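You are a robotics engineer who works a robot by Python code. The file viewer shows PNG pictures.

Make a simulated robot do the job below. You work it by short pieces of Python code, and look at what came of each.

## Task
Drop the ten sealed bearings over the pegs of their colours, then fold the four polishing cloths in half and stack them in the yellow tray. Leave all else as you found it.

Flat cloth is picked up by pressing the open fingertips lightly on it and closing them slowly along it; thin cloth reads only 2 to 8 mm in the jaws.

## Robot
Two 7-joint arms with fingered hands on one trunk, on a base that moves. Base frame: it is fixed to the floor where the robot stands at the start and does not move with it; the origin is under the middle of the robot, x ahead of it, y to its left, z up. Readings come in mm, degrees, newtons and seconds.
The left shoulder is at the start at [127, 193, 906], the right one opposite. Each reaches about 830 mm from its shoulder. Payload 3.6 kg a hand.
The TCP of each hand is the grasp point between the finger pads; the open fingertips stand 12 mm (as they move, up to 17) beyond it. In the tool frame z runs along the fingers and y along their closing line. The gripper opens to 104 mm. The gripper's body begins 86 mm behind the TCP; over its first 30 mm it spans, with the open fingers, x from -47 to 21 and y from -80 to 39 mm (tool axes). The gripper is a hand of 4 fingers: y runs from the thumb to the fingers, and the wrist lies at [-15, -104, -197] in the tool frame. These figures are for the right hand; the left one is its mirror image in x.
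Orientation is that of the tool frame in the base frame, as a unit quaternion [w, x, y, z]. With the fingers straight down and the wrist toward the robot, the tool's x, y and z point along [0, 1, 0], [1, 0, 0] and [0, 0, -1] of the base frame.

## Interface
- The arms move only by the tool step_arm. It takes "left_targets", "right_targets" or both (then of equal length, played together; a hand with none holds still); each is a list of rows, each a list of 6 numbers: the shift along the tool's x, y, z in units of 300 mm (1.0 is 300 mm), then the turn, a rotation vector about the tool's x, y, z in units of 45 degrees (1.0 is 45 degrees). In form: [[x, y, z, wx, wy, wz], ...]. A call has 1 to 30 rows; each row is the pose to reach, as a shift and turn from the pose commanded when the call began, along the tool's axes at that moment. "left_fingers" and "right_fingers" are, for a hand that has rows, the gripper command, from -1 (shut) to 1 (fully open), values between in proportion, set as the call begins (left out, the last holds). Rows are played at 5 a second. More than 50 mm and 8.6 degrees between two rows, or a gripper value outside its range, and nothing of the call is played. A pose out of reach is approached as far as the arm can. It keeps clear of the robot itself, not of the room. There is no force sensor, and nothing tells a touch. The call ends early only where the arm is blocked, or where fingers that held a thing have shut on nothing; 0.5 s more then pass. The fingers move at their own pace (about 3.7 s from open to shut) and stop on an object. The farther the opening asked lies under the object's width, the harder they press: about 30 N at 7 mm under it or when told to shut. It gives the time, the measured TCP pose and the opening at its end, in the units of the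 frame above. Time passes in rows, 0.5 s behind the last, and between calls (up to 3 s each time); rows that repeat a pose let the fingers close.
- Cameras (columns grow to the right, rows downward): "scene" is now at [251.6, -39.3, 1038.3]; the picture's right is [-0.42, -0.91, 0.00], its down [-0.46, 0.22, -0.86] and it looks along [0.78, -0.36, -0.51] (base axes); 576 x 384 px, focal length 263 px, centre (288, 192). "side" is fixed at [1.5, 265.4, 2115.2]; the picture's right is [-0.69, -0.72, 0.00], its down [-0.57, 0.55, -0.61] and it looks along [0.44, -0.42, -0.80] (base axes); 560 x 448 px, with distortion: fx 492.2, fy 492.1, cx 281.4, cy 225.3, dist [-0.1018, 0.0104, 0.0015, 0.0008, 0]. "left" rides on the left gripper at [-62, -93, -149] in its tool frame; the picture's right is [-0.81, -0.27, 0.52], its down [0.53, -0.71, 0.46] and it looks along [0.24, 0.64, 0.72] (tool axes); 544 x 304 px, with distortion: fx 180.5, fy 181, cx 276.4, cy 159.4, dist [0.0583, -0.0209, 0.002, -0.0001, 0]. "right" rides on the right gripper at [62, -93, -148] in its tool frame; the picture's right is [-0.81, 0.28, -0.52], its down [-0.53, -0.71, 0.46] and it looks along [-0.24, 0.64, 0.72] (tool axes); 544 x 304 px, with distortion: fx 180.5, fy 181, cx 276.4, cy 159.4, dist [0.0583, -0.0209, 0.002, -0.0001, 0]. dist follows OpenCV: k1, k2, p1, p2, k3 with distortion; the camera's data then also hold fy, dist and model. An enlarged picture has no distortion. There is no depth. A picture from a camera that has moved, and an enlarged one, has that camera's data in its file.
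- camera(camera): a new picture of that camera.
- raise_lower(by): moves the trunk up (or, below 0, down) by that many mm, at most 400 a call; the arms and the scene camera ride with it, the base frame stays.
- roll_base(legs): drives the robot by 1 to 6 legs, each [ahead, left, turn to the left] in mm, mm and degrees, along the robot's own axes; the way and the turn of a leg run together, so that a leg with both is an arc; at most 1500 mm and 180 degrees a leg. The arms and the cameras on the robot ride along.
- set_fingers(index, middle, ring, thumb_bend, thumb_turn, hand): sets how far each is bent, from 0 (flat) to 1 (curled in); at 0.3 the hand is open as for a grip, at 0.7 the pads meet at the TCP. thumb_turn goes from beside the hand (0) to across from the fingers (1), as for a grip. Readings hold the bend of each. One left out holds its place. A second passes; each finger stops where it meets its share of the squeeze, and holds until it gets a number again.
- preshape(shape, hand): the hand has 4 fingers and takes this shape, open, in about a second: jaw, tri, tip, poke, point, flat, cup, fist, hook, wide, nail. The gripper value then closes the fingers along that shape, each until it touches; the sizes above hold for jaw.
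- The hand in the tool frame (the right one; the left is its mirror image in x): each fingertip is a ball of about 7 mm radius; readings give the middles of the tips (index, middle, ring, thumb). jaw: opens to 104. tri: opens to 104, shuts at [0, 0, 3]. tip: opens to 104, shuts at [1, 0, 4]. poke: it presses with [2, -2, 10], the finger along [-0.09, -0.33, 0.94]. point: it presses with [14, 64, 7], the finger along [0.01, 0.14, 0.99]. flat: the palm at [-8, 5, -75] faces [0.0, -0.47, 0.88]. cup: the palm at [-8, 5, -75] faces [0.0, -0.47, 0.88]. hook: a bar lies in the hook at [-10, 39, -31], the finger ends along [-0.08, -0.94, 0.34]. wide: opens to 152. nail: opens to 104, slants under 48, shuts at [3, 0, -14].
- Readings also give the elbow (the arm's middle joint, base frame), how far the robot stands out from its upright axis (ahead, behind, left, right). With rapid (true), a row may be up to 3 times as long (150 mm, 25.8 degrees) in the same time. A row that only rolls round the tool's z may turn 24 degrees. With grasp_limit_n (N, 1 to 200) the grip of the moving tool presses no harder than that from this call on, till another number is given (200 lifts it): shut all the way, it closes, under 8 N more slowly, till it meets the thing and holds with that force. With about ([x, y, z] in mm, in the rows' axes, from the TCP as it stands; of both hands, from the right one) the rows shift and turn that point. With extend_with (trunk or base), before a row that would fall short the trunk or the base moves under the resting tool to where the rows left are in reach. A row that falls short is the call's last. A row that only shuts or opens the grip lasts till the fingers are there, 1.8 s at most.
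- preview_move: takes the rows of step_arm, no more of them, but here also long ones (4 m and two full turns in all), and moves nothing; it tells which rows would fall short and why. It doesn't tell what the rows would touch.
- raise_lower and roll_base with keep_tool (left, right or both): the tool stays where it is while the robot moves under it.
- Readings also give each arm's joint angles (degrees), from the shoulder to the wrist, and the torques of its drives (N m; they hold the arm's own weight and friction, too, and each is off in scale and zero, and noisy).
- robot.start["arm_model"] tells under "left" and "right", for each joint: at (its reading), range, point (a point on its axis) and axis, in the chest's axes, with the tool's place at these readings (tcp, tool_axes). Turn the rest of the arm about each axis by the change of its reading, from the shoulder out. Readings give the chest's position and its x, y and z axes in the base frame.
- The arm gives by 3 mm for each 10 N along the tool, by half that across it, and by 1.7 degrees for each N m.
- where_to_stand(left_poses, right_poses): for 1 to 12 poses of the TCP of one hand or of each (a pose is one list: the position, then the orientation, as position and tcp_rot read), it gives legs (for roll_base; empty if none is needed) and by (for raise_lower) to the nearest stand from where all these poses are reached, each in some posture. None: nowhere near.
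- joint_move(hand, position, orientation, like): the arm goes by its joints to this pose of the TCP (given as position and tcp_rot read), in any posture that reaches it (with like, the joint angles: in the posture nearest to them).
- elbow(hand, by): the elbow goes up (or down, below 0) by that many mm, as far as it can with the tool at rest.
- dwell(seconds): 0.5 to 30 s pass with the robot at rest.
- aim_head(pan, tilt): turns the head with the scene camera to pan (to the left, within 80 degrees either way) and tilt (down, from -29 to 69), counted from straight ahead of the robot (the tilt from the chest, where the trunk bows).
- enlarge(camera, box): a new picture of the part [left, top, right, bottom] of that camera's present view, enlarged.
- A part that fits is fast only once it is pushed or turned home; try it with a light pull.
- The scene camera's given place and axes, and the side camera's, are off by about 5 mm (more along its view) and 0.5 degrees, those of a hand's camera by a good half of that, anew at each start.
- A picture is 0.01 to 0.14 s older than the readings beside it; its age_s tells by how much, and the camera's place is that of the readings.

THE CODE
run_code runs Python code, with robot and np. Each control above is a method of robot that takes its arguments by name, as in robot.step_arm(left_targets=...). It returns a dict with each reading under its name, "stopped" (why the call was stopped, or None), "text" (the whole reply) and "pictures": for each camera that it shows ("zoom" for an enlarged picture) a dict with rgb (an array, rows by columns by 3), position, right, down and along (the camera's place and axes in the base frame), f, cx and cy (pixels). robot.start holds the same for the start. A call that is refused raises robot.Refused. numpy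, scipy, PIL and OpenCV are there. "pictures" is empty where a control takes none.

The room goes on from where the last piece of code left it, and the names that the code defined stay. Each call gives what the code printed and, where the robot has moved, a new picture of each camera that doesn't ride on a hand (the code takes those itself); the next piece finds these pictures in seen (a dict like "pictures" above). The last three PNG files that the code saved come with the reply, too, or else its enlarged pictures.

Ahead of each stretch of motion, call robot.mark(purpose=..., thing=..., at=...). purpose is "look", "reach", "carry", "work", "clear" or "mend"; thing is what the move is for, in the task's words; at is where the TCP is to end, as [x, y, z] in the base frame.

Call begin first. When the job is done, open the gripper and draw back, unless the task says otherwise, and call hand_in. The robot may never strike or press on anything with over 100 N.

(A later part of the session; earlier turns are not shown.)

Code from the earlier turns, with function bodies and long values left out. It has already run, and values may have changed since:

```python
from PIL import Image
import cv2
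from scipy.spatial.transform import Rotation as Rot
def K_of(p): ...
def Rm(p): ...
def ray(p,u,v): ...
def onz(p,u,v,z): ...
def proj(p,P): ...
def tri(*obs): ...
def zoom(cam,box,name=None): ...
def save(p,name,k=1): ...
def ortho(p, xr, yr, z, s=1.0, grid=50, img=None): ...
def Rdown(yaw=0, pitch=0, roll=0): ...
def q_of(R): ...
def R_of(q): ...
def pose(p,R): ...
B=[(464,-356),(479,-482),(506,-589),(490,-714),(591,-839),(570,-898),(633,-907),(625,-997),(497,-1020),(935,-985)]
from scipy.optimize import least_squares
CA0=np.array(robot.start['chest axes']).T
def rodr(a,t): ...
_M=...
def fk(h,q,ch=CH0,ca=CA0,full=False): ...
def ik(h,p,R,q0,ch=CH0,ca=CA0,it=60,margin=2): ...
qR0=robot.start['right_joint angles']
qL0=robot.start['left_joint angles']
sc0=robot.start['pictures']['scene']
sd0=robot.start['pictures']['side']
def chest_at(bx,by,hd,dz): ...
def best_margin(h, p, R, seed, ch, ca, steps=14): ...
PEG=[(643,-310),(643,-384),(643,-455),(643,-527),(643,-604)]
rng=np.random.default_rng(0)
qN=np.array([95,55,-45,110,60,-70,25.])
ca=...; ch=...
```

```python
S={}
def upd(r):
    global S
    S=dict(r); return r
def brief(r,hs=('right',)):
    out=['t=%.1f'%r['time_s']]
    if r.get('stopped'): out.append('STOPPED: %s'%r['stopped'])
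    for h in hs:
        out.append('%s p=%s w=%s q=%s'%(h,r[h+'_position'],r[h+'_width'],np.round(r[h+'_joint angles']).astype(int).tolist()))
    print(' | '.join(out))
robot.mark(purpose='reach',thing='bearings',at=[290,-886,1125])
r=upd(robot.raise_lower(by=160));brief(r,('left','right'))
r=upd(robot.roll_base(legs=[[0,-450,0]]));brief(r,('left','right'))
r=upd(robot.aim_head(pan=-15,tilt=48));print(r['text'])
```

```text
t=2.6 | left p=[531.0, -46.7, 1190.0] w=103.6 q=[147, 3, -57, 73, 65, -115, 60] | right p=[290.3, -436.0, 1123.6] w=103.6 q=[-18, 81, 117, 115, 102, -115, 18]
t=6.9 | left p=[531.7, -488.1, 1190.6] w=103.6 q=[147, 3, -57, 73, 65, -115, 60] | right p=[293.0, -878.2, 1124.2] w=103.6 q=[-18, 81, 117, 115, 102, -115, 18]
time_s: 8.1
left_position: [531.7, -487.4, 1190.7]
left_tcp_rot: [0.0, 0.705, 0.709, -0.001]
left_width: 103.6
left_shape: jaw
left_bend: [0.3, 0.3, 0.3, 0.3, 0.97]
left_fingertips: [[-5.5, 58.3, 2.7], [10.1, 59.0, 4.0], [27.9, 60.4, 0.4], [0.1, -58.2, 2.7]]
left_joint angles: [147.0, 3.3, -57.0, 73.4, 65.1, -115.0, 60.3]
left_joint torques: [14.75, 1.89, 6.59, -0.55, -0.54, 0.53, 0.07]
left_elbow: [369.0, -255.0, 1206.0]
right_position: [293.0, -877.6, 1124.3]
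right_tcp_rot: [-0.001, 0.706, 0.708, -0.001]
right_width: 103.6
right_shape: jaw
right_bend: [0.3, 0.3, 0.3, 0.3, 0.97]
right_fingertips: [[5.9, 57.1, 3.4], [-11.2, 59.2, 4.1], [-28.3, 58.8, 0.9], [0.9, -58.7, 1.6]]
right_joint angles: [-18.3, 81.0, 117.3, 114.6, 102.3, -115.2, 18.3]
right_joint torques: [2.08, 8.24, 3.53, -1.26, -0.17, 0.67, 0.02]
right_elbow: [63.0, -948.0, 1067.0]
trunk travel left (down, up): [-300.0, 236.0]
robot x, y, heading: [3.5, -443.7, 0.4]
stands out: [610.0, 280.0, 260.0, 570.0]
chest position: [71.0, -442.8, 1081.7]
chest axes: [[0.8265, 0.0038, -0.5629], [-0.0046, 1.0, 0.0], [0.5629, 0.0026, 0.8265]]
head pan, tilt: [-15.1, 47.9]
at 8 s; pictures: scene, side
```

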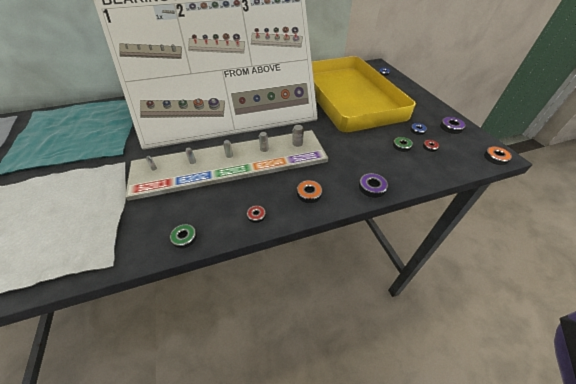

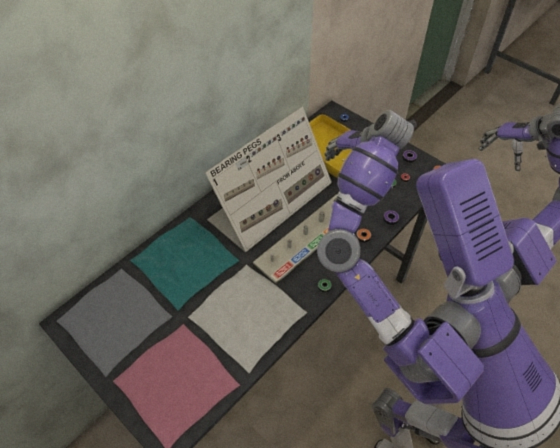

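```python
SZ={'scene':(576,384),'side':(560,448),'left':(544,304),'right':(544,304)}
def cam(c): return robot.camera(camera=c)['pictures'][c]
def zoom_at(c,p,P,k=6,name=None):
    W,H=SZ[c];u,v=proj(p,P)[0];w,h=W/k,H/k
    l=int(np.clip(round(u-w/2),0,W-int(w)));t=int(np.clip(round(v-h/2),0,H-int(h)))
    return zoom(c,[l,t,l+int(w),t+int(h)],name)
DIM={'red':(12,32,10),'blue':(15,35,11),'green':(17,40,12),'orange':(20,47,14),'purple':(25,52,15)}
HUE={'red':(0,9),'blue':(108,12),'green':(68,20),'orange':(11,7),'purple':(133,14)}
def colmask(im,col,smin=70):
    hsv=cv2.cvtColor(cv2.GaussianBlur(im,(0,0),1.0),cv2.COLOR_RGB2HSV).astype(int)
    h0,dh=HUE[col];d=np.abs((hsv[...,0]-h0+90)%180-90)
    return (d<=dh)&(hsv[...,1]>smin)&(hsv[...,2]>50)
def fit_circle(xy,r=None):
    c0=xy.mean(0)
    if r is None:
        f=lambda a:np.linalg.norm(xy-a[:2],axis=1)-a[2]
        s_=least_squares(f,np.r_[c0,np.linalg.norm(xy-c0,axis=1).mean()],loss='soft_l1',f_scale=0.2)
        return s_.x[:2],s_.x[2],np.median(np.abs(f(s_.x)))
def ring(z,P,col,s=8):
    # ortho view at the height of P, colour ring edges -> centre
    R=DIM[col][1]/2+10
    im=ortho(z,(P[0]-R,P[0]+R),(P[1]-R,P[1]+R),P[2],s,0)
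    f=cv2.GaussianBlur(im,(0,0),1.5).astype(float)
    m=colmask(im,col).astype(np.uint8)
    n,lab,st,ce=cv2.connectedComponentsWithStats(m)
    if n<2: return None
    i=1+np.argmax(st[1:,4]);m=(lab==i).astype(np.uint8)
    cs,hi=cv2.findContours(m,cv2.RETR_CCOMP,cv2.CHAIN_APPROX_NONE)
    cs=sorted(cs,key=lambda c:-len(c))[:2]
    out=[]
    for c in cs:
        c=c[:,0].astype(float);xy=np.c_[P[0]+R-c[:,1]/s,P[1]+R-c[:,0]/s]
        out.append(fit_circle(xy))
    c=np.mean([o[0] for o in out],0)
    return dict(c=np.r_[c,P[2]],r=[round(o[1],2) for o in out],res=[round(o[2],2) for o in out],im=im,dc=out[0][0]-out[-1][0])
def tri_pts(lst):
    A=np.zeros((3,3));b=np.zeros(3);rs=[]
    for o,X in lst:
        d=(X-o)/np.linalg.norm(X-o);M=np.eye(3)-np.outer(d,d);A+=M;b+=M@o;rs.append((o,d))
    X=np.linalg.solve(A,b)
    return X,np.array([np.linalg.norm(np.cross(X-o,d)) for o,d in rs])
TZ=805.
BE={'green1':(464,-356),'red1':(479,-482),'orange1':(506,-589),'purple1':(490,-714),'green2':(591,-839),'red2':(570,-898),'blue1':(633,-907),'purple2':(622,-998),'orange2':(497,-1018),'blue2':(938,-987)}
pics={c:cam(c) for c in ('scene','side','left','right')}
save(pics['left'],'z1.png',2);save(pics['right'],'z2.png',2)
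OBS={};tiles=[]
for k,xy in BE.items():
    col=k[:-1];P=np.array([*xy,TZ+DIM[col][2]]);OBS[k]={};row=[]
    for c in pics:
        u,v=proj(pics[c],P)[0];W,H=SZ[c]
        t=np.zeros((120,120,3),np.uint8)
        if 5<u<W-5 and 5<v<H-5 and (P-pics[c]['position'])@pics[c]['along']>0:
            z=zoom_at(c,pics[c],P);o=ring(z,P,col)
            if o is not None:
                OBS[k][c]=(z['position'],o['c']);t=cv2.resize(o['im'],(120,120),interpolation=cv2.INTER_AREA)
                print(k,c,o['c'],o['r'],o['res'],o['dc'])
        row.append(t)
    tiles.append(np.vstack(row))
Image.fromarray(np.hstack(tiles)).save('z3.png')
```

```text
green1 scene [ 470.231 -357.12   817.   ] [np.float64(17.8), np.float64(10.93)] [np.float64(0.03), np.float64(0.03)] [0.007 0.001]
green1 side [ 461.165 -359.07   817.   ] [np.float64(17.71), np.float64(10.93)] [np.float64(0.05), np.float64(0.04)] [-0.038 -0.103]
green1 left [ 469.536 -350.946  817.   ] [np.float64(17.43), np.float64(11.01)] [np.float64(0.04), np.float64(0.04)] [-0.011  0.051]
green1 right [ 462.957 -352.632  817.   ] [np.float64(17.77), np.float64(10.85)] [np.float64(0.06), np.float64(0.03)] [-0.01  -0.006]
red1 scene [ 484.941 -481.236  815.   ] [np.float64(14.29), np.float64(7.92)] [np.float64(0.03), np.float64(0.03)] [ 0.001 -0.017]
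red1 left [ 484.324 -473.824  815.   ] [np.float64(13.87), np.float64(8.09)] [np.float64(0.03), np.float64(0.03)] [-0.01  -0.026]
red1 right [ 477.442 -476.84   815.   ] [np.float64(14.23), np.float64(7.85)] [np.float64(0.03), np.float64(0.04)] [-0.042 -0.038]
orange1 scene [ 510.683 -588.017  819.   ] [np.float64(21.35), np.float64(12.42)] [np.float64(0.04), np.float64(0.03)] [ 0.035 -0.041]
orange1 side [ 501.402 -589.857  819.   ] [np.float64(21.79), np.float64(11.88)] [np.float64(0.06), np.float64(0.06)] [-0.064 -0.051]
orange1 left [ 509.991 -579.27   819.   ] [np.float64(20.73), np.float64(12.61)] [np.float64(0.03), np.float64(0.03)] [0.034 0.005]
orange1 right [ 502.924 -583.429  819.   ] [np.float64(21.18), np.float64(12.34)] [np.float64(0.04), np.float64(0.06)] [ 0.01  -0.024]
purple1 scene [ 494.573 -712.386  820.   ] [np.float64(23.46), np.float64(15.32)] [np.float64(0.03), np.float64(0.04)] [-0.014  0.009]
purple1 side [ 485.363 -714.357  820.   ] [np.float64(23.43), np.float64(15.25)] [np.float64(0.06), np.float64(0.05)] [-0.049  0.003]
purple1 left [ 494.103 -701.984  820.   ] [np.float64(23.12), np.float64(15.15)] [np.float64(0.04), np.float64(0.03)] [ 0.004 -0.074]
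purple1 right [ 486.773 -707.251  820.   ] [np.float64(23.18), np.float64(15.29)] [np.float64(0.05), np.float64(0.04)] [0.005 0.026]
green2 scene [ 595.549 -838.138  817.   ] [np.float64(17.9), np.float64(10.86)] [np.float64(0.05), np.float64(0.04)] [0.02  0.029]
green2 side [ 583.81  -841.081  817.   ] [np.float64(15.42)] [np.float64(1.09)] [0. 0.]
green2 left [ 593.879 -825.612  817.   ] [np.float64(17.61), np.float64(10.7)] [np.float64(0.05), np.float64(0.04)] [-0.006 -0.078]
green2 right [ 586.724 -831.679  817.   ] [np.float64(17.63), np.float64(10.75)] [np.float64(0.06), np.float64(0.05)] [ 0.009 -0.031]
red2 scene [ 575.359 -898.143  815.   ] [np.float64(14.51), np.float64(7.66)] [np.float64(0.05), np.float64(0.04)] [-0.029 -0.032]
red2 side [ 565.953 -900.296  815.   ] [np.float64(14.7), np.float64(7.5)] [np.float64(0.07), np.float64(0.06)] [ 0.009 -0.04 ]
red2 left [ 574.229 -884.813  815.   ] [np.float64(14.12), np.float64(7.73)] [np.float64(0.08), np.float64(0.04)] [-0.021 -0.052]
red2 right [ 566.659 -891.112  815.   ] [np.float64(14.34), np.float64(7.53)] [np.float64(0.05), np.float64(0.04)] [ 0.056 -0.044]
blue1 scene [ 639.415 -907.861  816.   ] [np.float64(15.66), np.float64(9.56)] [np.float64(0.04), np.float64(0.05)] [-0.071  0.003]
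blue1 left [ 637.308 -894.251  816.   ] [np.float64(15.47), np.float64(9.33)] [np.float64(0.05), np.float64(0.03)] [-0.066 -0.062]
blue1 right [ 629.594 -900.495  816.   ] [np.float64(15.46), np.float64(9.35)] [np.float64(0.04), np.float64(0.03)] [-0.111 -0.091]
purple2 scene [ 629.81  -995.987  820.   ] [np.float64(23.46), np.float64(15.33)] [np.float64(0.04), np.float64(0.06)] [-0.074 -0.007]
purple2 side [ 620.145 -997.987  820.   ] [np.float64(23.43), np.float64(15.28)] [np.float64(0.05), np.float64(0.06)] [-0.106  0.03 ]
purple2 right [ 619.527 -987.911  820.   ] [np.float64(22.55)] [np.float64(0.72)] [0. 0.]
orange2 scene [  506.33  -1014.768   819.   ] [np.float64(21.62), np.float64(12.14)] [np.float64(0.07), np.float64(0.08)] [0.002 0.009]
orange2 side [  500.591 -1018.141   819.   ] [np.float64(18.24)] [np.float64(1.41)] [0. 0.]
orange2 right [  498.303 -1006.605   819.   ] [np.float64(21.51), np.float64(11.77)] [np.float64(0.04), np.float64(0.06)] [0.055 0.037]
blue2 scene [ 948.709 -985.069  816.   ] [np.float64(15.68), np.float64(9.52)] [np.float64(0.06), np.float64(0.08)] [ 0.041 -0.069]
blue2 side [ 937.518 -986.755  816.   ] [np.float64(15.62), np.float64(9.45)] [np.float64(0.04), np.float64(0.06)] [ 0.036 -0.048]
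blue2 left [ 941.882 -969.715  816.   ] [np.float64(15.06), np.float64(9.28)] [np.float64(0.45), np.float64(0.04)] [ 0.008 -0.699]
blue2 right [ 932.571 -975.322  816.   ] [np.float64(15.51), np.float64(9.07)] [np.float64(0.09), np.float64(0.06)] [ 0.065 -0.086]
at 8 s; pictures: z1.png, z2.png, z3.png
```

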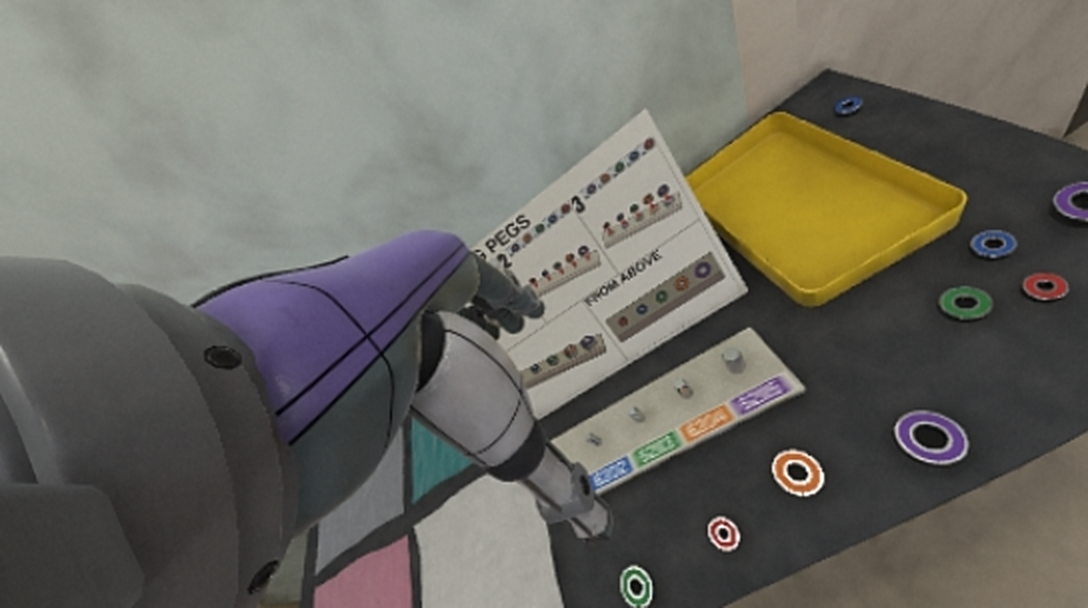

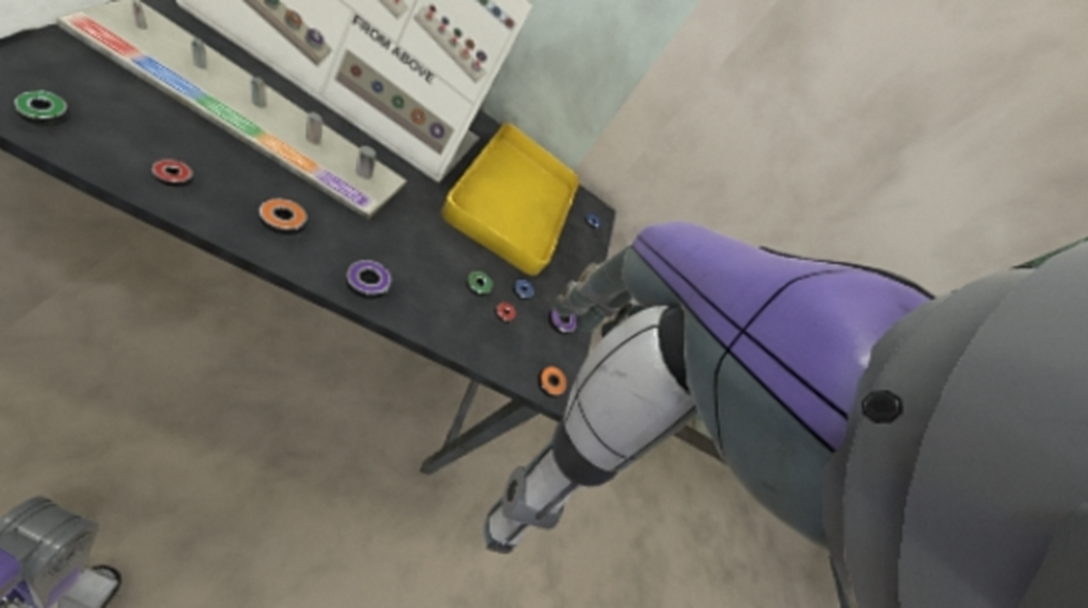

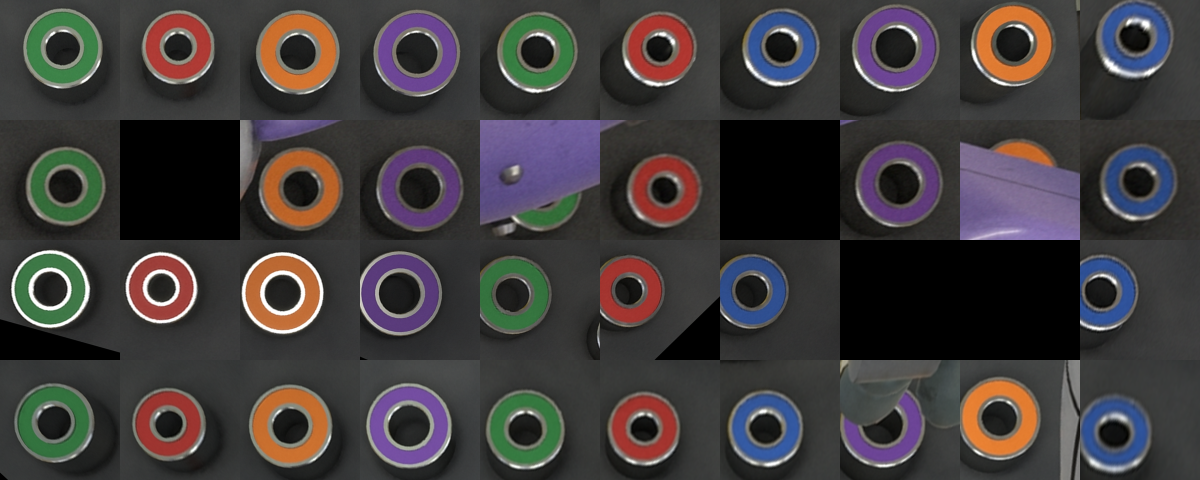

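```python
from scipy.spatial.transform import Slerp
CMD={}
def meas(h,r=None):
    r=r or S; return np.array(r[h+'_position'],float),R_of(r[h+'_tcp_rot'])
def sync(hs=('left','right')):
    for h in hs: CMD[h]=meas(h)
sync()
def dense(p0,R0,wps,blend=40):
    # wps: list of (p,R); rounded polyline; returns arrays of points and a parameter for the rotations
    P=[np.array(p0,float)]+[np.array(w[0],float) for w in wps];Rs=[R0]+[w[1] for w in wps]
    n=len(P);pts=[];us=[]
    L=[np.linalg.norm(P[i+1]-P[i]) for i in range(n-1)]
    def lin(u):
        i=min(int(u),n-2);return P[i]+(P[i+1]-P[i])*(u-i)
    bl=blend if np.ndim(blend) else [blend]*n
    cur=0.
    for i in range(1,n-1):
        a=min(bl[i-1]/max(L[i-1],1e-6),0.5 if i>1 else 0.9);b=min(bl[i-1]/max(L[i],1e-6),0.5 if i<n-2 else 0.9)
        for u in np.linspace(cur,i-a,30,endpoint=False): pts.append(lin(u));us.append(u)
        A,Bq,C=lin(i-a),P[i],lin(i+b)
        for t in np.linspace(0,1,30,endpoint=False):
            pts.append((1-t)**2*A+2*t*(1-t)*Bq+t*t*C);us.append((1-t)**2*(i-a)+2*t*(1-t)*i+t*t*(i+b))
        cur=i+b
    for u in np.linspace(cur,n-1,31): pts.append(lin(u));us.append(u)
    sl=Slerp(np.arange(n),Rot.from_matrix(np.array(Rs)))
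    return np.array(pts),np.clip(np.array(us),0,n-1),sl
def prof(n,ra=0.25,rd=0.35):
    t=np.linspace(0,1,400);v=np.minimum(1,np.minimum(0.25+0.75*t/ra,0.12+0.88*(1-t)/rd))
    s_=np.r_[0,np.cumsum((v[1:]+v[:-1])/2)];pk=399/s_[-1];s_/=s_[-1]
    return np.interp(np.arange(1,n+1)/n,t,s_),pk
def path(h,wps,v=42,w=7.5,blend=40,n=None,start=None,only_n=False):
    p0,R0=start or CMD[h]
    pts,us,sl=dense(p0,R0,wps,blend);Rs=sl(us)
    d=np.maximum(np.linalg.norm(np.diff(pts,axis=0),axis=1)/v,np.degrees((Rs[1:]*Rs[:-1].inv()).magnitude())/w)+1e-9
    s_=np.r_[0,np.cumsum(d)];nn=max(2,int(np.ceil(s_[-1]*prof(5)[1])))
    if only_n: return nn
    n=max(n or 0,nn)
    ss=prof(n)[0]*s_[-1]
    return [(np.array([np.interp(x,s_,pts[:,k]) for k in range(3)]),sl(np.interp(x,s_,us)).as_matrix()) for x in ss]
def rows(h,poses):
    p0,R0=CMD[h]
    return [[float(x) for x in np.r_[R0.T@(p-p0)/300,np.degrees(Rot.from_matrix(R0.T@R).as_rotvec())/45]] for p,R in poses]
def preview(right=None,left=None):
    kw={}
    if right: kw['right_targets']=rows('right',right[-30:] if len(right)<=30 else [right[int(i)] for i in np.linspace(0,len(right)-1,30)])
    if left: kw['left_targets']=rows('left',left[-30:] if len(left)<=30 else [left[int(i)] for i in np.linspace(0,len(left)-1,30)])
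    r=robot.preview_move(**kw);print(r['text']);return r
LOG=[]
def go(right=None,left=None,rf=None,lf=None,quiet=False,**kw):
    n=max(len(right or []),len(left or []))
    if right: right=list(right)+[right[-1]]*(n-len(right))
    if left: left=list(left)+[left[-1]]*(n-len(left))
    nc=int(np.ceil(n/30));cuts=np.linspace(0,n,nc+1).round().astype(int)
    for a,b in zip(cuts[:-1],cuts[1:]):
        k=dict(kw)
        if right: k['right_targets']=rows('right',right[a:b])
        if left: k['left_targets']=rows('left',left[a:b])
        if a==0 and rf is not None: k['right_fingers']=float(rf)
        if a==0 and lf is not None: k['left_fingers']=float(lf)
        r=upd(robot.step_arm(**k));LOG.append({x:y for x,y in r.items() if x!='pictures'})
        hs=[h for h,x in (('left',left),('right',right)) if x]
        if right: CMD['right']=right[b-1]
        if left: CMD['left']=left[b-1]
        if not quiet: brief(r,hs)
        bad=r.get('stopped') or any(np.linalg.norm(meas(h)[0]-CMD[h][0])>12 for h in hs)
        if bad:
            print('!!',r['text']);sync(hs);raise RuntimeError('move stopped')
    return r
def gv(w): return 2*w/104.-1
YAW=25
pr_=[(np.array([455,-735,960.]),Rdown(YAW))]
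pl_=[(np.array([400,-100,1040.]),Rdown(-20))]
n=max(path('right',pr_,only_n=True),path('left',pl_,only_n=True));print(n)
r=preview(right=path('right',pr_,n=n),left=path('left',pl_,n=n));print([k for k in r])
```

```text
14
every row is in reach
left fingertips at the last pose, as now bent (base frame): [[453.0, -126.0, 1037.0], [459.0, -110.0, 1036.0], [466.0, -94.0, 1040.0], [345.0, -80.0, 1038.0]]
right fingertips at the last pose, as now bent (base frame): [[505.0, -705.0, 957.0], [513.0, -720.0, 956.0], [520.0, -735.0, 960.0], [402.0, -760.0, 958.0]]
['stopped', 'text', 'every row is in reach', 'left fingertips at the last pose, as now bent (base frame)', 'right fingertips at the last pose, as now bent (base frame)', 'pictures']
at 8 s; pictures: scene, side
```

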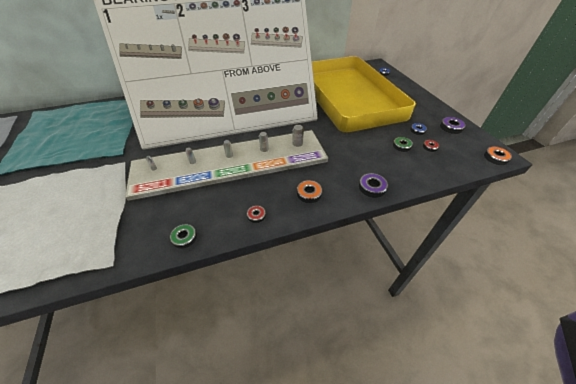

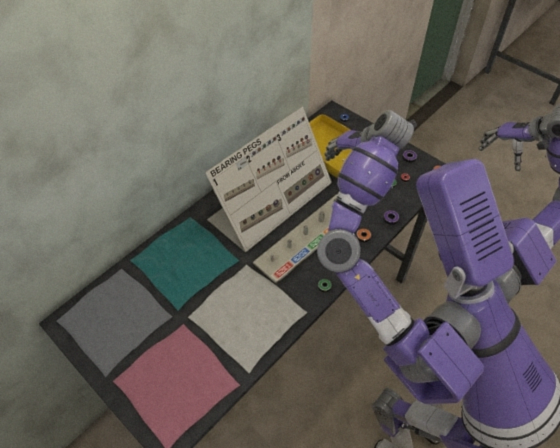

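```python
PEGS={'red':np.array([645,-308.]),'blue':np.array([645,-382.]),'green':np.array([645,-455.]),'orange':np.array([645,-527.]),'purple':np.array([645,-602.])}
PZ={}
for c in ('scene','right','left'):
    for k,xy in PEGS.items():
        u,v=proj(pics[c],[*xy,840])[0]
        if 0<u<SZ[c][0] and 0<v<SZ[c][1]: PZ[c,k]=zoom_at(c,pics[c],[*xy,840],8)
def crop(z,P,hw=110):
    u,v=proj(z,P)[0].round().astype(int)
    im=cv2.copyMakeBorder(z['rgb'],400,400,400,400,cv2.BORDER_CONSTANT)
    return im[v+400-hw:v+400+hw,u+400-hw:u+400+hw]
Image.fromarray(np.vstack([np.hstack([crop(PZ[c,k],[*PEGS[k],840],130) for k in PEGS]) for c in ('scene','right','left')])).save('z1.png')
side_cl=zoom('side',[25,195,325,435],'z2.png')
```

```text
at 8 s; pictures: z1.png, z2.png
```

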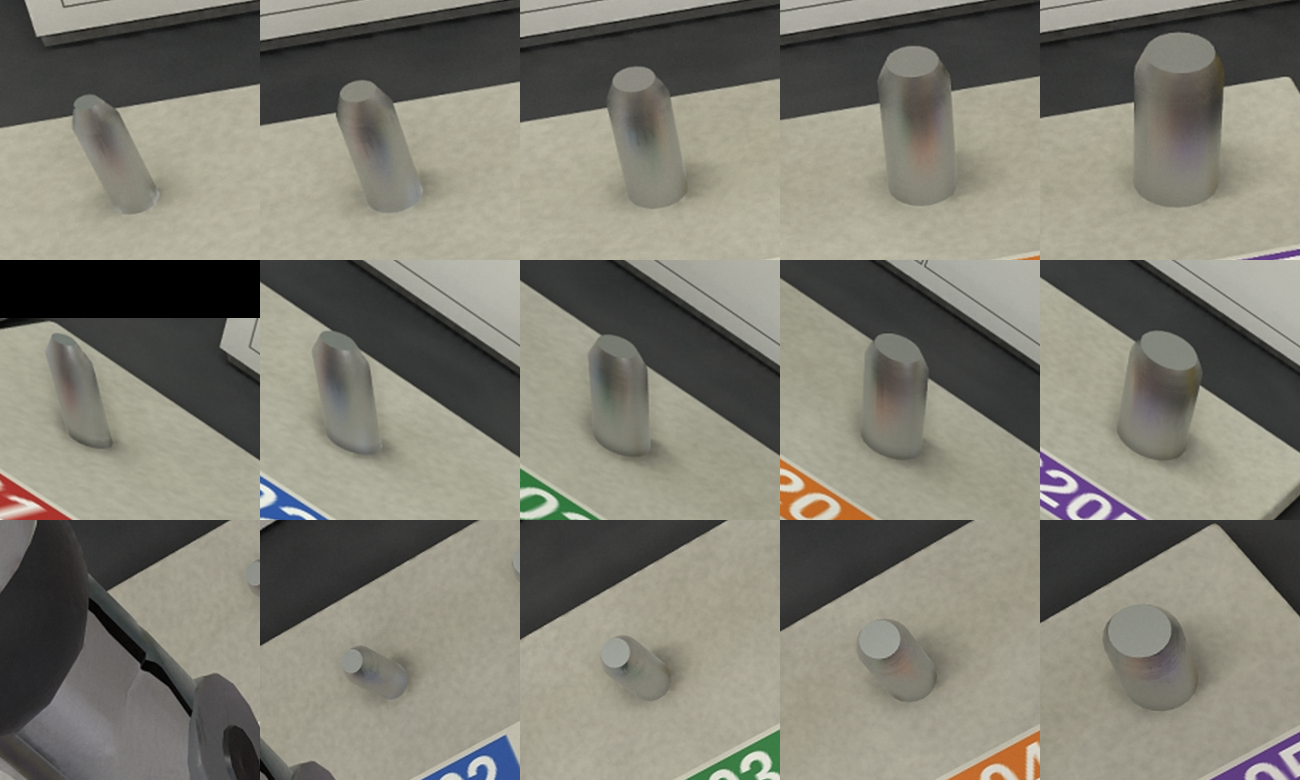

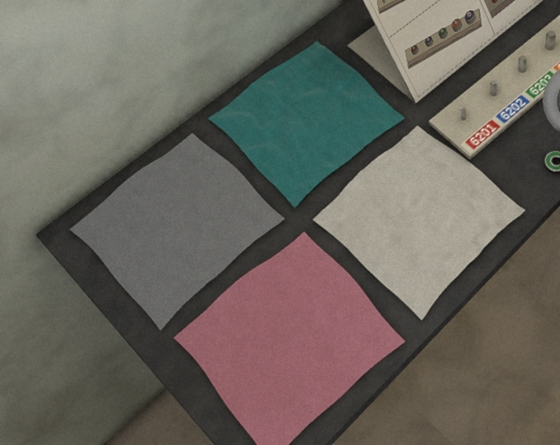

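```python
robot.mark(purpose='reach',thing='purple bearing',at=[490,-710,815])
r=upd(robot.preshape(shape='tri',hand='right'));print(r['right_fingertips'],r['right_width'],r['right_bend'])
r=go(right=path('right',pr_,n=n),left=path('left',pl_,n=n),rf=gv(78));print(r['text'])
pr1=cam('right');save(pr1,'z1.png',2)
```

```text
[[8.4, 58.1, 3.2], [-8.9, 59.0, 3.9], [-24.8, -6.7, -51.5], [0.3, -59.8, 2.0]] 102.0 [0.31, 0.3, 0.92, 0.3, 0.97]
t=12.3 | left p=[400.0, -99.7, 1039.5] w=103.6 q=[130, 94, -60, 122, 102, -84, 12] | right p=[455.3, -734.5, 960.3] w=79.4 q=[-35, 93, 87, 124, 92, -68, 15]
time_s: 12.3
left_position: [400.0, -99.7, 1039.5]
left_tcp_rot: [0.002, 0.818, 0.576, 0.0]
left_width: 103.6
left_shape: jaw
left_bend: [0.3, 0.3, 0.3, 0.3, 0.97]
left_fingertips: [[-5.5, 58.3, 2.7], [10.1, 59.0, 4.0], [27.9, 60.4, 0.4], [0.1, -58.2, 2.7]]
left_joint angles: [130.4, 94.0, -60.2, 122.3, 102.5, -83.6, 12.1]
left_joint torques: [5.04, -1.93, 7.22, -1.11, -0.18, 0.75, 0.1]
left_elbow: [88.0, 62.9, 1084.0]
right_position: [455.3, -734.5, 960.3]
right_tcp_rot: [0.0, 0.537, 0.843, -0.001]
right_width: 79.4
right_shape: tri
right_bend: [0.4, 0.4, 0.95, 0.39, 0.99]
right_fingertips: [[9.0, 46.4, 4.2], [-9.4, 46.1, 3.2], [-25.3, -7.2, -55.3], [-0.1, -46.4, 2.8]]
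right_joint angles: [-34.9, 92.9, 86.8, 124.5, 92.0, -68.0, 14.7]
right_joint torques: [7.09, 3.9, 6.6, -1.19, -0.1, 0.7, 0.01]
right_elbow: [133.0, -945.0, 1083.0]
left joints allow a turn about the tool's z of: [90.0, -60.0]
right joints allow a turn about the tool's z of: [160.0, -180.0]
trunk travel left (down, up): [-300.0, 236.0]
robot x, y, heading: [3.5, -443.7, 0.4]
stands out: [530.0, 280.0, 570.0, 570.0]
chest position: [71.4, -442.8, 1080.2]
chest axes: [[0.8257, 0.0038, -0.5641], [-0.0046, 1.0, 0.0], [0.5641, 0.0026, 0.8257]]
head pan, tilt: [-15.1, 47.9]
at 12 s; pictures: scene, side, z1.png
```

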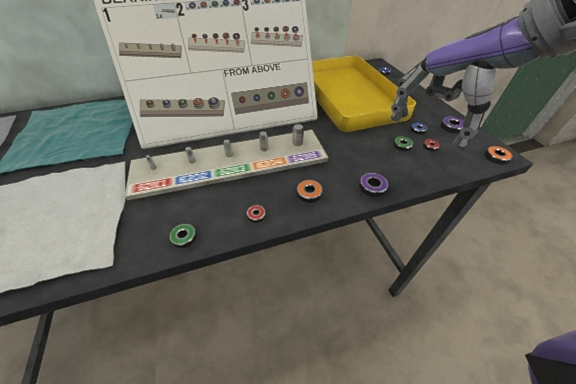

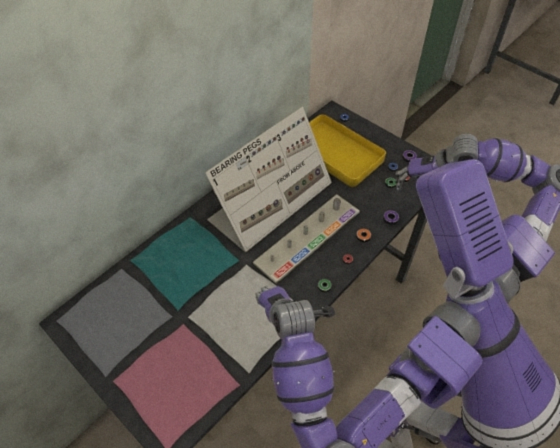

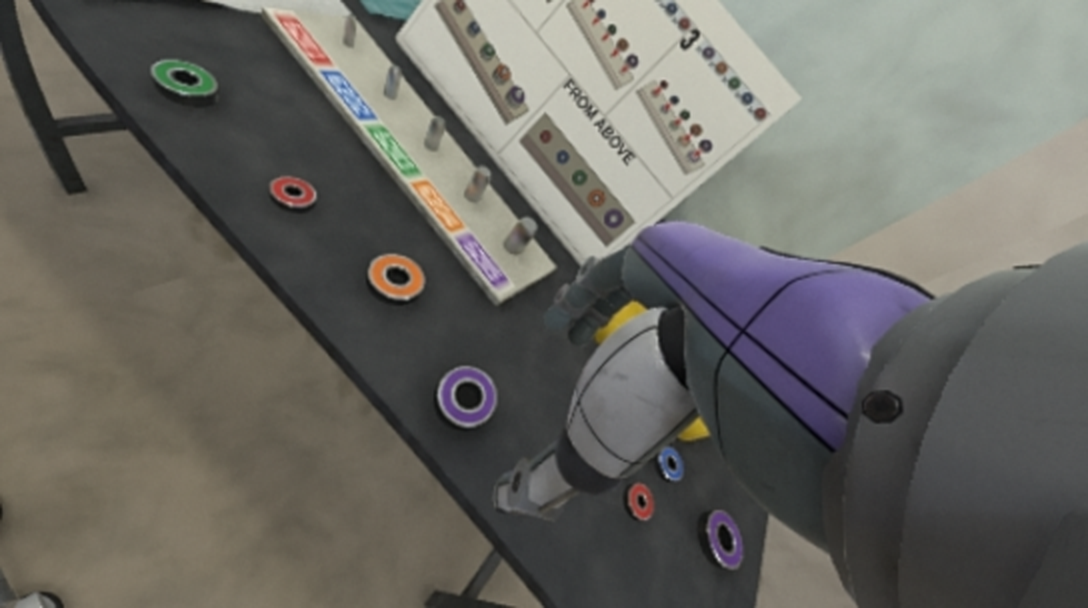

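```python
from scipy.ndimage import map_coordinates,gaussian_filter
RS={'red':(14.25,7.9),'blue':(15.6,9.5),'green':(17.75,10.9),'orange':(21.2,12.4),'purple':(23.4,15.3)}
VIEWS=[]  # dict(cam, pos, Rm, obs{name: point on its ray})
def add_view(c,p,obs):
    VIEWS.append(dict(cam=c,pos=np.array(p['position']),R=Rm(p),obs=obs))
for c in ('scene','side','left','right'):
    bad={'side':['green2','orange2'],'left':['blue2'],'right':['purple2']}.get(c,[])
    add_view(c,pics[c],{k:v[c][1] for k,v in OBS.items() if c in v and k not in bad})
def see_bearings(c,p,names,show=None):
    obs={};tiles=[]
    for k in names:
        col=k[:-1];P=np.array([*BE[k],TZ+DIM[col][2]]);u,v=proj(p,P)[0];W,H=SZ[c]
        if 8<u<W-8 and 8<v<H-8 and (P-p['position'])@p['along']>0:
            z=zoom_at(c,p,P,4 if np.linalg.norm(P-p['position'])<260 else 6);o=ring(z,P,col)
            if o is None: continue
            ok=len(o['r'])==2 and max(o['res'])<0.12 and np.linalg.norm(o['dc'])<0.3 and abs(sum(o['r'])/sum(RS[col])-1)<0.06
            print(k,o['c'],np.array(o['r']),np.array(o['res']),'ok' if ok else 'bad')
            tiles.append(cv2.resize(o['im'],(160,160),interpolation=cv2.INTER_AREA))
            if ok: obs[k]=o['c']
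    if show and tiles: Image.fromarray(np.hstack(tiles)).save(show)
    return obs
def disc(z,P,r,s=16,search=9):
    R=r+search+3
    im=ortho(z,(P[0]-R,P[0]+R),(P[1]-R,P[1]+R),P[2],s,0)
    g=gaussian_filter(im.astype(float),(2,2,0))
    gx=np.gradient(g,axis=0);gy=np.gradient(g,axis=1)
    G=np.sqrt((gx**2+gy**2).sum(2));G=np.minimum(G,0.8)
    # coarse: ring of edges, calm inside
    k=int((r+1)*s);yy,xx=np.mgrid[-k:k+1,-k:k+1];rr=np.hypot(xx,yy)/s
    T=(np.abs(rr-r)<0.25)/ (np.abs(rr-r)<0.25).sum()-1.5*(rr<r-0.8)/(rr<r-0.8).sum()
    sc=cv2.matchTemplate(G.astype(np.float32),T.astype(np.float32),cv2.TM_CCORR)
    i,j=np.unravel_index(sc.argmax(),sc.shape);c=np.array([i+k,j+k],float)
    rad=r
    for it in range(3):
        th=np.linspace(0,2*np.pi,90,endpoint=False);ds=np.arange(-0.7,0.7,0.03)*s+rad*s
        I=c[0]+np.cos(th)[:,None]*ds;J=c[1]+np.sin(th)[:,None]*ds
        prf=np.stack([map_coordinates(g[...,q],[I,J],order=1) for q in range(3)],-1)
        gr=np.linalg.norm(np.gradient(prf,axis=1),axis=2);b=gr.argmax(1)
        pts=np.c_[I[np.arange(90),b],J[np.arange(90),b]]/s
        cc,rad,res=fit_circle(pts);c=cc*s
    vis=im.copy();cv2.circle(vis,(int(c[1]),int(c[0])),int(rad*s),(255,0,0),1)
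    return dict(c=np.array([P[0]+R-c[0]/s,P[1]+R-c[1]/s,P[2]]),r=rad,res=res,im=vis)
PH={'red':850.,'blue':852.,'green':854.,'orange':858.,'purple':860.}
RT={k:DIM[k][0]/2-2.8 for k in DIM}
tl=[]
for vi,c in ((0,'scene'),(2,'left'),(3,'right')):
    row=[]
    for k in PEGS:
        o=disc(PZ[c,k],np.array([*PEGS[k],PH[k]]),RT[k],search=12);print(c,k,o['c'],round(o['r'],2),round(o['res'],2))
        row.append(cv2.resize(o['im'],(240,240),interpolation=cv2.INTER_AREA))
        if not (c=='left' and k=='red'): VIEWS[vi]['obs']['peg_'+k]=o['c']
    tl.append(np.hstack(row))
ob=see_bearings('right',pr1,list(BE),'z2.png');row=[]
for k in PEGS:
    P=np.array([*PEGS[k],PH[k]]);o=disc(zoom_at('right',pr1,P,6),P,RT[k],search=12);print(k,o['c'],round(o['r'],2),round(o['res'],2))
    row.append(cv2.resize(o['im'],(240,240),interpolation=cv2.INTER_AREA));ob['peg_'+k]=o['c']
tl.append(np.hstack(row));add_view('right',pr1,ob)
Image.fromarray(np.vstack(tl)).save('z1.png')
```

```text
scene red [ 645.637 -301.391  850.   ] 2.91 0.07
scene blue [ 647.057 -377.433  852.   ] 4.36 0.05
scene green [ 648.42  -453.506  854.   ] 5.35 0.04
scene orange [ 649.742 -529.607  858.   ] 6.85 0.05
scene purple [ 651.117 -605.746  860.   ] 9.35 0.04
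left red [ 655.872 -300.577  850.   ] 3.72 0.32
left blue [ 643.485 -370.768  852.   ] 4.29 0.08
left green [ 644.671 -446.117  854.   ] 5.23 0.05
left orange [ 646.154 -521.151  858.   ] 6.74 0.07
left purple [ 647.454 -596.121  860.   ] 9.2 0.07
right red [ 636.809 -297.086  850.   ] 2.86 0.09
right blue [ 637.789 -373.198  852.   ] 4.38 0.12
right green [ 639.123 -449.007  854.   ] 5.32 0.1
right orange [ 640.177 -524.883  858.   ] 6.79 0.08
right purple [ 641.369 -600.609  860.   ] 9.25 0.06
green1 [ 463.622 -356.087  817.   ] [17.75 10.8 ] [0.06 0.03] ok
red1 [ 478.388 -479.67   815.   ] [14.13  7.86] [0.04 0.04] ok
orange1 [ 503.899 -585.951  819.   ] [21.03 12.38] [0.04 0.04] ok
purple1 [ 488.142 -709.077  820.   ] [23.11 15.18] [0.03 0.03] ok
red2 [ 567.695 -891.979  815.   ] [14.22  7.61] [0.03 0.04] ok
blue1 [ 630.353 -900.917  816.   ] [15.38  9.3 ] [0.04 0.04] ok
purple2 [ 620.783 -987.409  820.   ] [23.   14.96] [0.1  0.04] ok
red [ 641.19  -318.347  850.   ] 3.48 0.3
blue [ 637.838 -376.706  852.   ] 4.34 0.1
green [ 639.097 -452.117  854.   ] 5.31 0.09
orange [ 640.337 -527.721  858.   ] 6.76 0.07
purple [ 641.594 -602.872  860.   ] 9.18 0.04
at 12 s; pictures: z2.png, z1.png
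```

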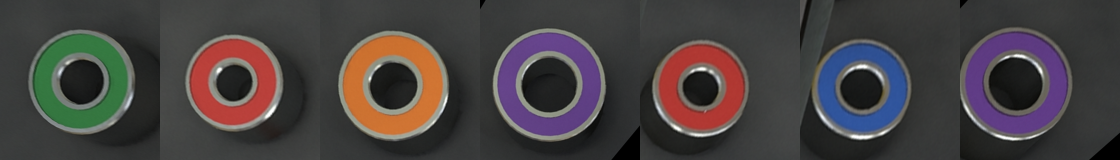

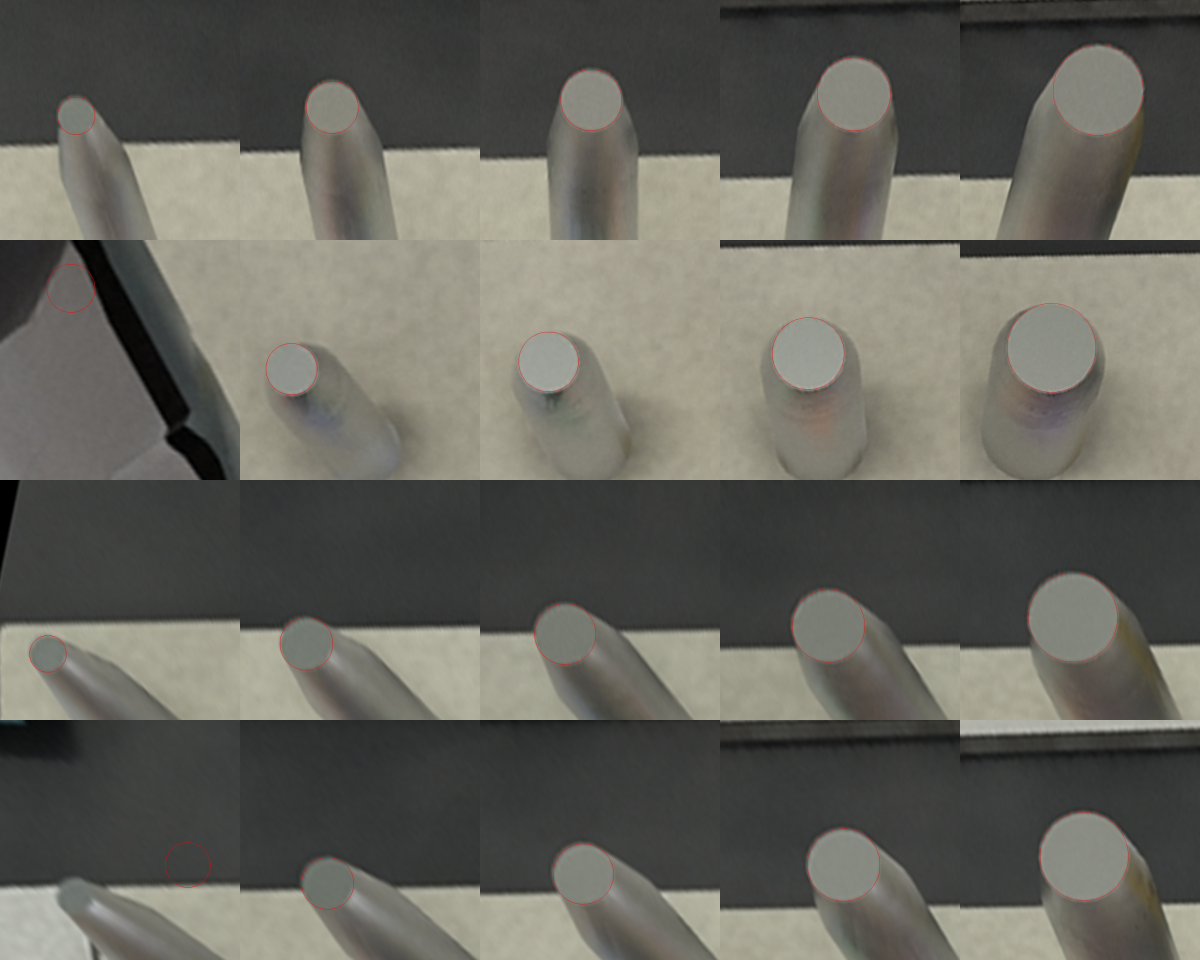

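```python
del VIEWS[-1]['obs']['peg_red']
CAL={c:np.zeros(6) for c in SZ}
EXTRA=[]  # extra residual functions
def bundle(verbose=True,tzprior=None):
    global TZ,EST
    cams=list(SZ);names=sorted({k for v in VIEWS for k in v['obs']})
    x0=[np.zeros(6*len(cams)),np.zeros(6*len(VIEWS)),[TZ]]
    for k in names: x0.append([*PEGS[k[4:]],PH[k[4:]]] if k.startswith('peg') else [*BE[k],0])
    x0=np.concatenate(x0);o1=6*len(cams);o2=o1+6*len(VIEWS)
    def pts(x):
        d={}
        for i,k in enumerate(names):
            a=x[o2+1+3*i:o2+4+3*i].copy()
            if not k.startswith('peg'): a[2]+=x[o2]+DIM[k[:-1]][2]
            d[k]=a
        return d
    def f(x,det=False):
        P=pts(x);res=[];rep=[]
        for j,v in enumerate(VIEWS):
            dl=x[6*cams.index(v['cam']):][:6]+x[o1+6*j:][:6]
            o=v['pos']+v['R']@dl[:3];R=v['R']@Rot.from_rotvec(np.radians(dl[3:])).as_matrix()
            e_=[]
            for k,X in v['obs'].items():
                d=v['R'].T@(X-v['pos']);d/=np.linalg.norm(d);q=R.T@(P[k]-o);L=np.linalg.norm(q)
                e=(q/L-d)*L;res+=list(e/(0.1+0.0002*L));e_.append(np.linalg.norm(e))
            rep.append((v['cam'],len(e_),round(max(e_),2),np.round(x[o1+6*j:][:6],2)))
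            res+=list(x[o1+6*j:][:3]/0.6)+list(x[o1+6*j:][3:6]/0.1)
        for i,c in enumerate(cams):
            s_=(2.5,2.5,3.5,.3,.3,.3) if c in('left','right') else (4,4,7,.5,.5,.5)
            res+=list(x[6*i:6*i+6]/s_)
        for i,k in enumerate(names):
            if not k.startswith('peg'): res.append(x[o2+3+3*i]/0.15)
        if tzprior: res.append((x[o2]-tzprior[0])/tzprior[1])
        for g in EXTRA: res+=list(g({c:x[6*i:6*i+6] for i,c in enumerate(cams)},P))
        return rep if det else np.array(res)
    s_=least_squares(f,x0,loss='soft_l1',f_scale=2)
    x=s_.x;sd=np.sqrt(np.diag(np.linalg.inv(s_.jac.T@s_.jac)))
    for i,c in enumerate(cams): CAL[c]=x[6*i:6*i+6]
    TZ=x[o2];EST=pts(x)
    for k,P in EST.items():
        if k.startswith('peg'): PEGS[k[4:]]=P[:2];PH[k[4:]]=P[2]
        else: BE[k]=tuple(P[:2])
    if verbose:
        for i,c in enumerate(cams): print(c,CAL[c].round(2),sd[6*i:6*i+6].round(2))
        print('TZ',TZ,sd[o2]);
        for r_ in f(x,True): print(r_)
        for i,(k,P) in enumerate(EST.items()): print(k,P.round(1),sd[o2+1+3*i:][:3].round(1))
def fix(p,c):
    q=dict(p);R=Rm(p);dl=CAL[c];q['position']=np.array(p['position'])+R@dl[:3];R=R@Rot.from_rotvec(np.radians(dl[3:])).as_matrix()
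    q['right'],q['down'],q['along']=R.T;return q
bundle()
```

```text
scene [-2.48  3.72  0.95 -0.04 -0.07 -0.08] [1.55 1.77 2.21 0.12 0.16 0.15]
side [-0.54 -0.62  0.8  -0.05 -0.3   0.  ] [3.42 3.05 4.87 0.14 0.17 0.19]
left [ 1.29 -1.72 -3.44  0.    0.15 -0.08] [1.74 1.85 2.34 0.18 0.18 0.15]
right [-0.49 -1.51  2.06  0.08  0.33 -0.09] [1.66 1.74 2.41 0.13 0.12 0.14]
TZ 802.1348707850651 2.84069119287066
('scene', 15, np.float64(0.08), array([-0.05,  0.08,  0.01, -0.  , -0.  , -0.  ]))
('side', 6, np.float64(0.08), array([-0.01, -0.01,  0.01, -0.  , -0.01,  0.  ]))
('left', 11, np.float64(0.09), array([ 0.07, -0.09, -0.09,  0.  ,  0.02, -0.01]))
('right', 14, np.float64(0.14), array([0.03, 0.06, 0.09, 0.03, 0.01, 0.01]))
('right', 11, np.float64(0.07), array([-0.06, -0.14, -0.03, -0.02,  0.02, -0.02]))
blue1 [ 637.6 -903.   813.1] [2.8 2.4 0.1]
blue2 [ 946.  -979.3  813.1] [3.8 3.1 0.1]
green1 [ 467.9 -353.7  814.1] [2.1 1.8 0.1]
green2 [ 593.8 -833.5  814.2] [2.6 2.2 0.1]
orange1 [ 508.7 -584.2  816.1] [2.2 1.7 0.1]
orange2 [  505.  -1010.    816.1] [2.6 2.5 0.1]
peg_blue [ 643.3 -373.8  849.9] [2.5 2.  2.8]
peg_green [ 644.5 -449.7  852. ] [2.5 2.  2.8]
peg_orange [ 646.2 -525.4  855.9] [2.5 1.9 2.8]
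peg_purple [ 647.6 -601.1  857.9] [2.5 1.9 2.8]
peg_red [ 641.8 -298.2  847.9] [2.6 2.2 2.8]
purple1 [ 492.8 -708.3  817.1] [2.2 1.8 0.1]
purple2 [ 628.1 -990.9  817.1] [2.9 2.6 0.1]
red1 [ 482.8 -477.6  812.2] [2.1 1.7 0.1]
red2 [ 573.8 -893.5  812.1] [2.6 2.3 0.1]
at 12 s; pictures: none, as the robot has not moved
```

```python
def tips(h,r=None):
    r=r or S;p,R=meas(h,r);return np.array(r[h+'_fingertips'])@R.T+p
def overlay_tips(z,T,rad=7,col=(255,0,0)):
    im=z['rgb'].copy()
    for t in T:
        d=t-z['position'];L=np.linalg.norm(d);d/=L;a=np.cross(d,[0,0,1.]);a/=np.linalg.norm(a);b=np.cross(d,a)
        th=np.linspace(0,2*np.pi,40);uv=proj(z,t+rad*(np.cos(th)[:,None]*a+np.sin(th)[:,None]*b))
        for u,v in uv[::1]: cv2.circle(im,(int(round(u)),int(round(v))),1,col,-1)
    return im
T=tips('right');ims=[]
for c in ('right','scene'):
    p=cam(c);row=[]
    for P in (T[:2].mean(0),T[3]):
        z=fix(zoom_at(c,p,P,6),c);im=overlay_tips(z,T[[0,1,3]]);row.append(cv2.resize(im,(600,int(600*im.shape[0]/im.shape[1]))))
    ims.append(np.hstack(row))
Image.fromarray(np.vstack(ims)).save('z1.png')
```

```text
at 12 s; pictures: z1.png
```

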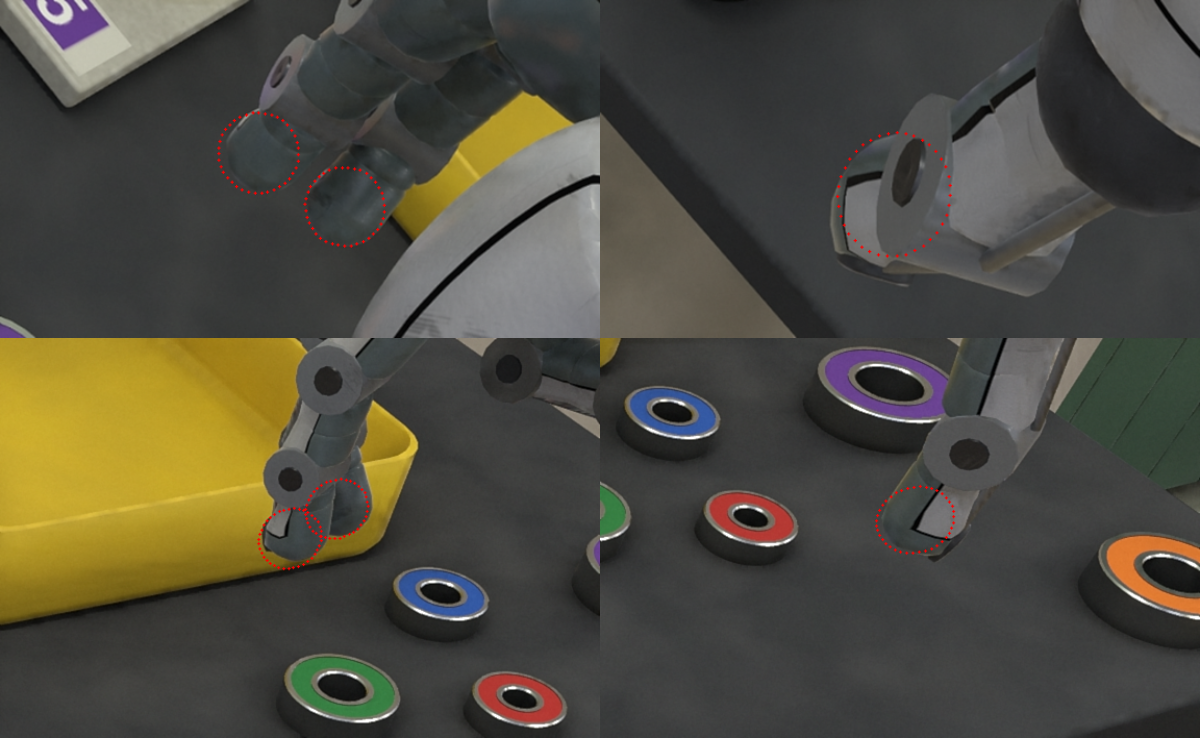

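```python
RB=Rdown(YAW)
def grasp_p(k,dz,R=None):
    R=RB if R is None else R
    return np.array([*BE[k],TZ+dz])-R@np.array([0,0.8,0])
g=grasp_p('purple1',14.5)
robot.mark(purpose='reach',thing='purple bearing',at=g.tolist())
r=go(right=path('right',[(g+[0,0,60],RB),(g,RB)],v=32,blend=35),rf=gv(72))
print(r['right_fingertips'],r['right_joint torques'],meas('right')[0]-g)
def hand_look(P=None,k=3,name='z1.png',extra=None):
    T=tips('right');P=meas('right')[0] if P is None else P;ims=[];zs={}
    for c,kk in (('right',k),('scene',6)):
        z=fix(zoom_at(c,cam(c),P,kk),c);zs[c]=z;im=overlay_tips(z,T[[0,1,3]])
        if extra: im=extra(z,im)
        ims.append(cv2.resize(im,(int(400*im.shape[1]/im.shape[0]),400),interpolation=cv2.INTER_CUBIC))
    Image.fromarray(np.hstack(ims)).save(name);return zs
zs=hand_look()
for c in zs:
    o=ring(zs[c],EST['purple1'],'purple');print(c,o['c'],o['r'],o['res'])
```

```text
t=14.2 | right p=[491.8, -708.6, 816.9] w=71.8 q=[-48, 101, 70, 121, 70, -44, 25]
[[8.8, 43.0, 3.2], [-8.5, 42.9, 4.0], [-25.5, -7.9, -56.4], [0.4, -44.0, 3.6]] [9.12, 1.18, 6.94, 0.36, -0.22, 0.64, 0.06] [-0.258  0.056  0.265]
right [ 491.59  -705.705  817.136] [np.float64(20.71)] [np.float64(3.08)]
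scene [ 492.884 -708.509  817.136] [np.float64(23.37), np.float64(15.33)] [np.float64(0.03), np.float64(0.03)]
at 14 s; pictures: scene, side, z1.png
```

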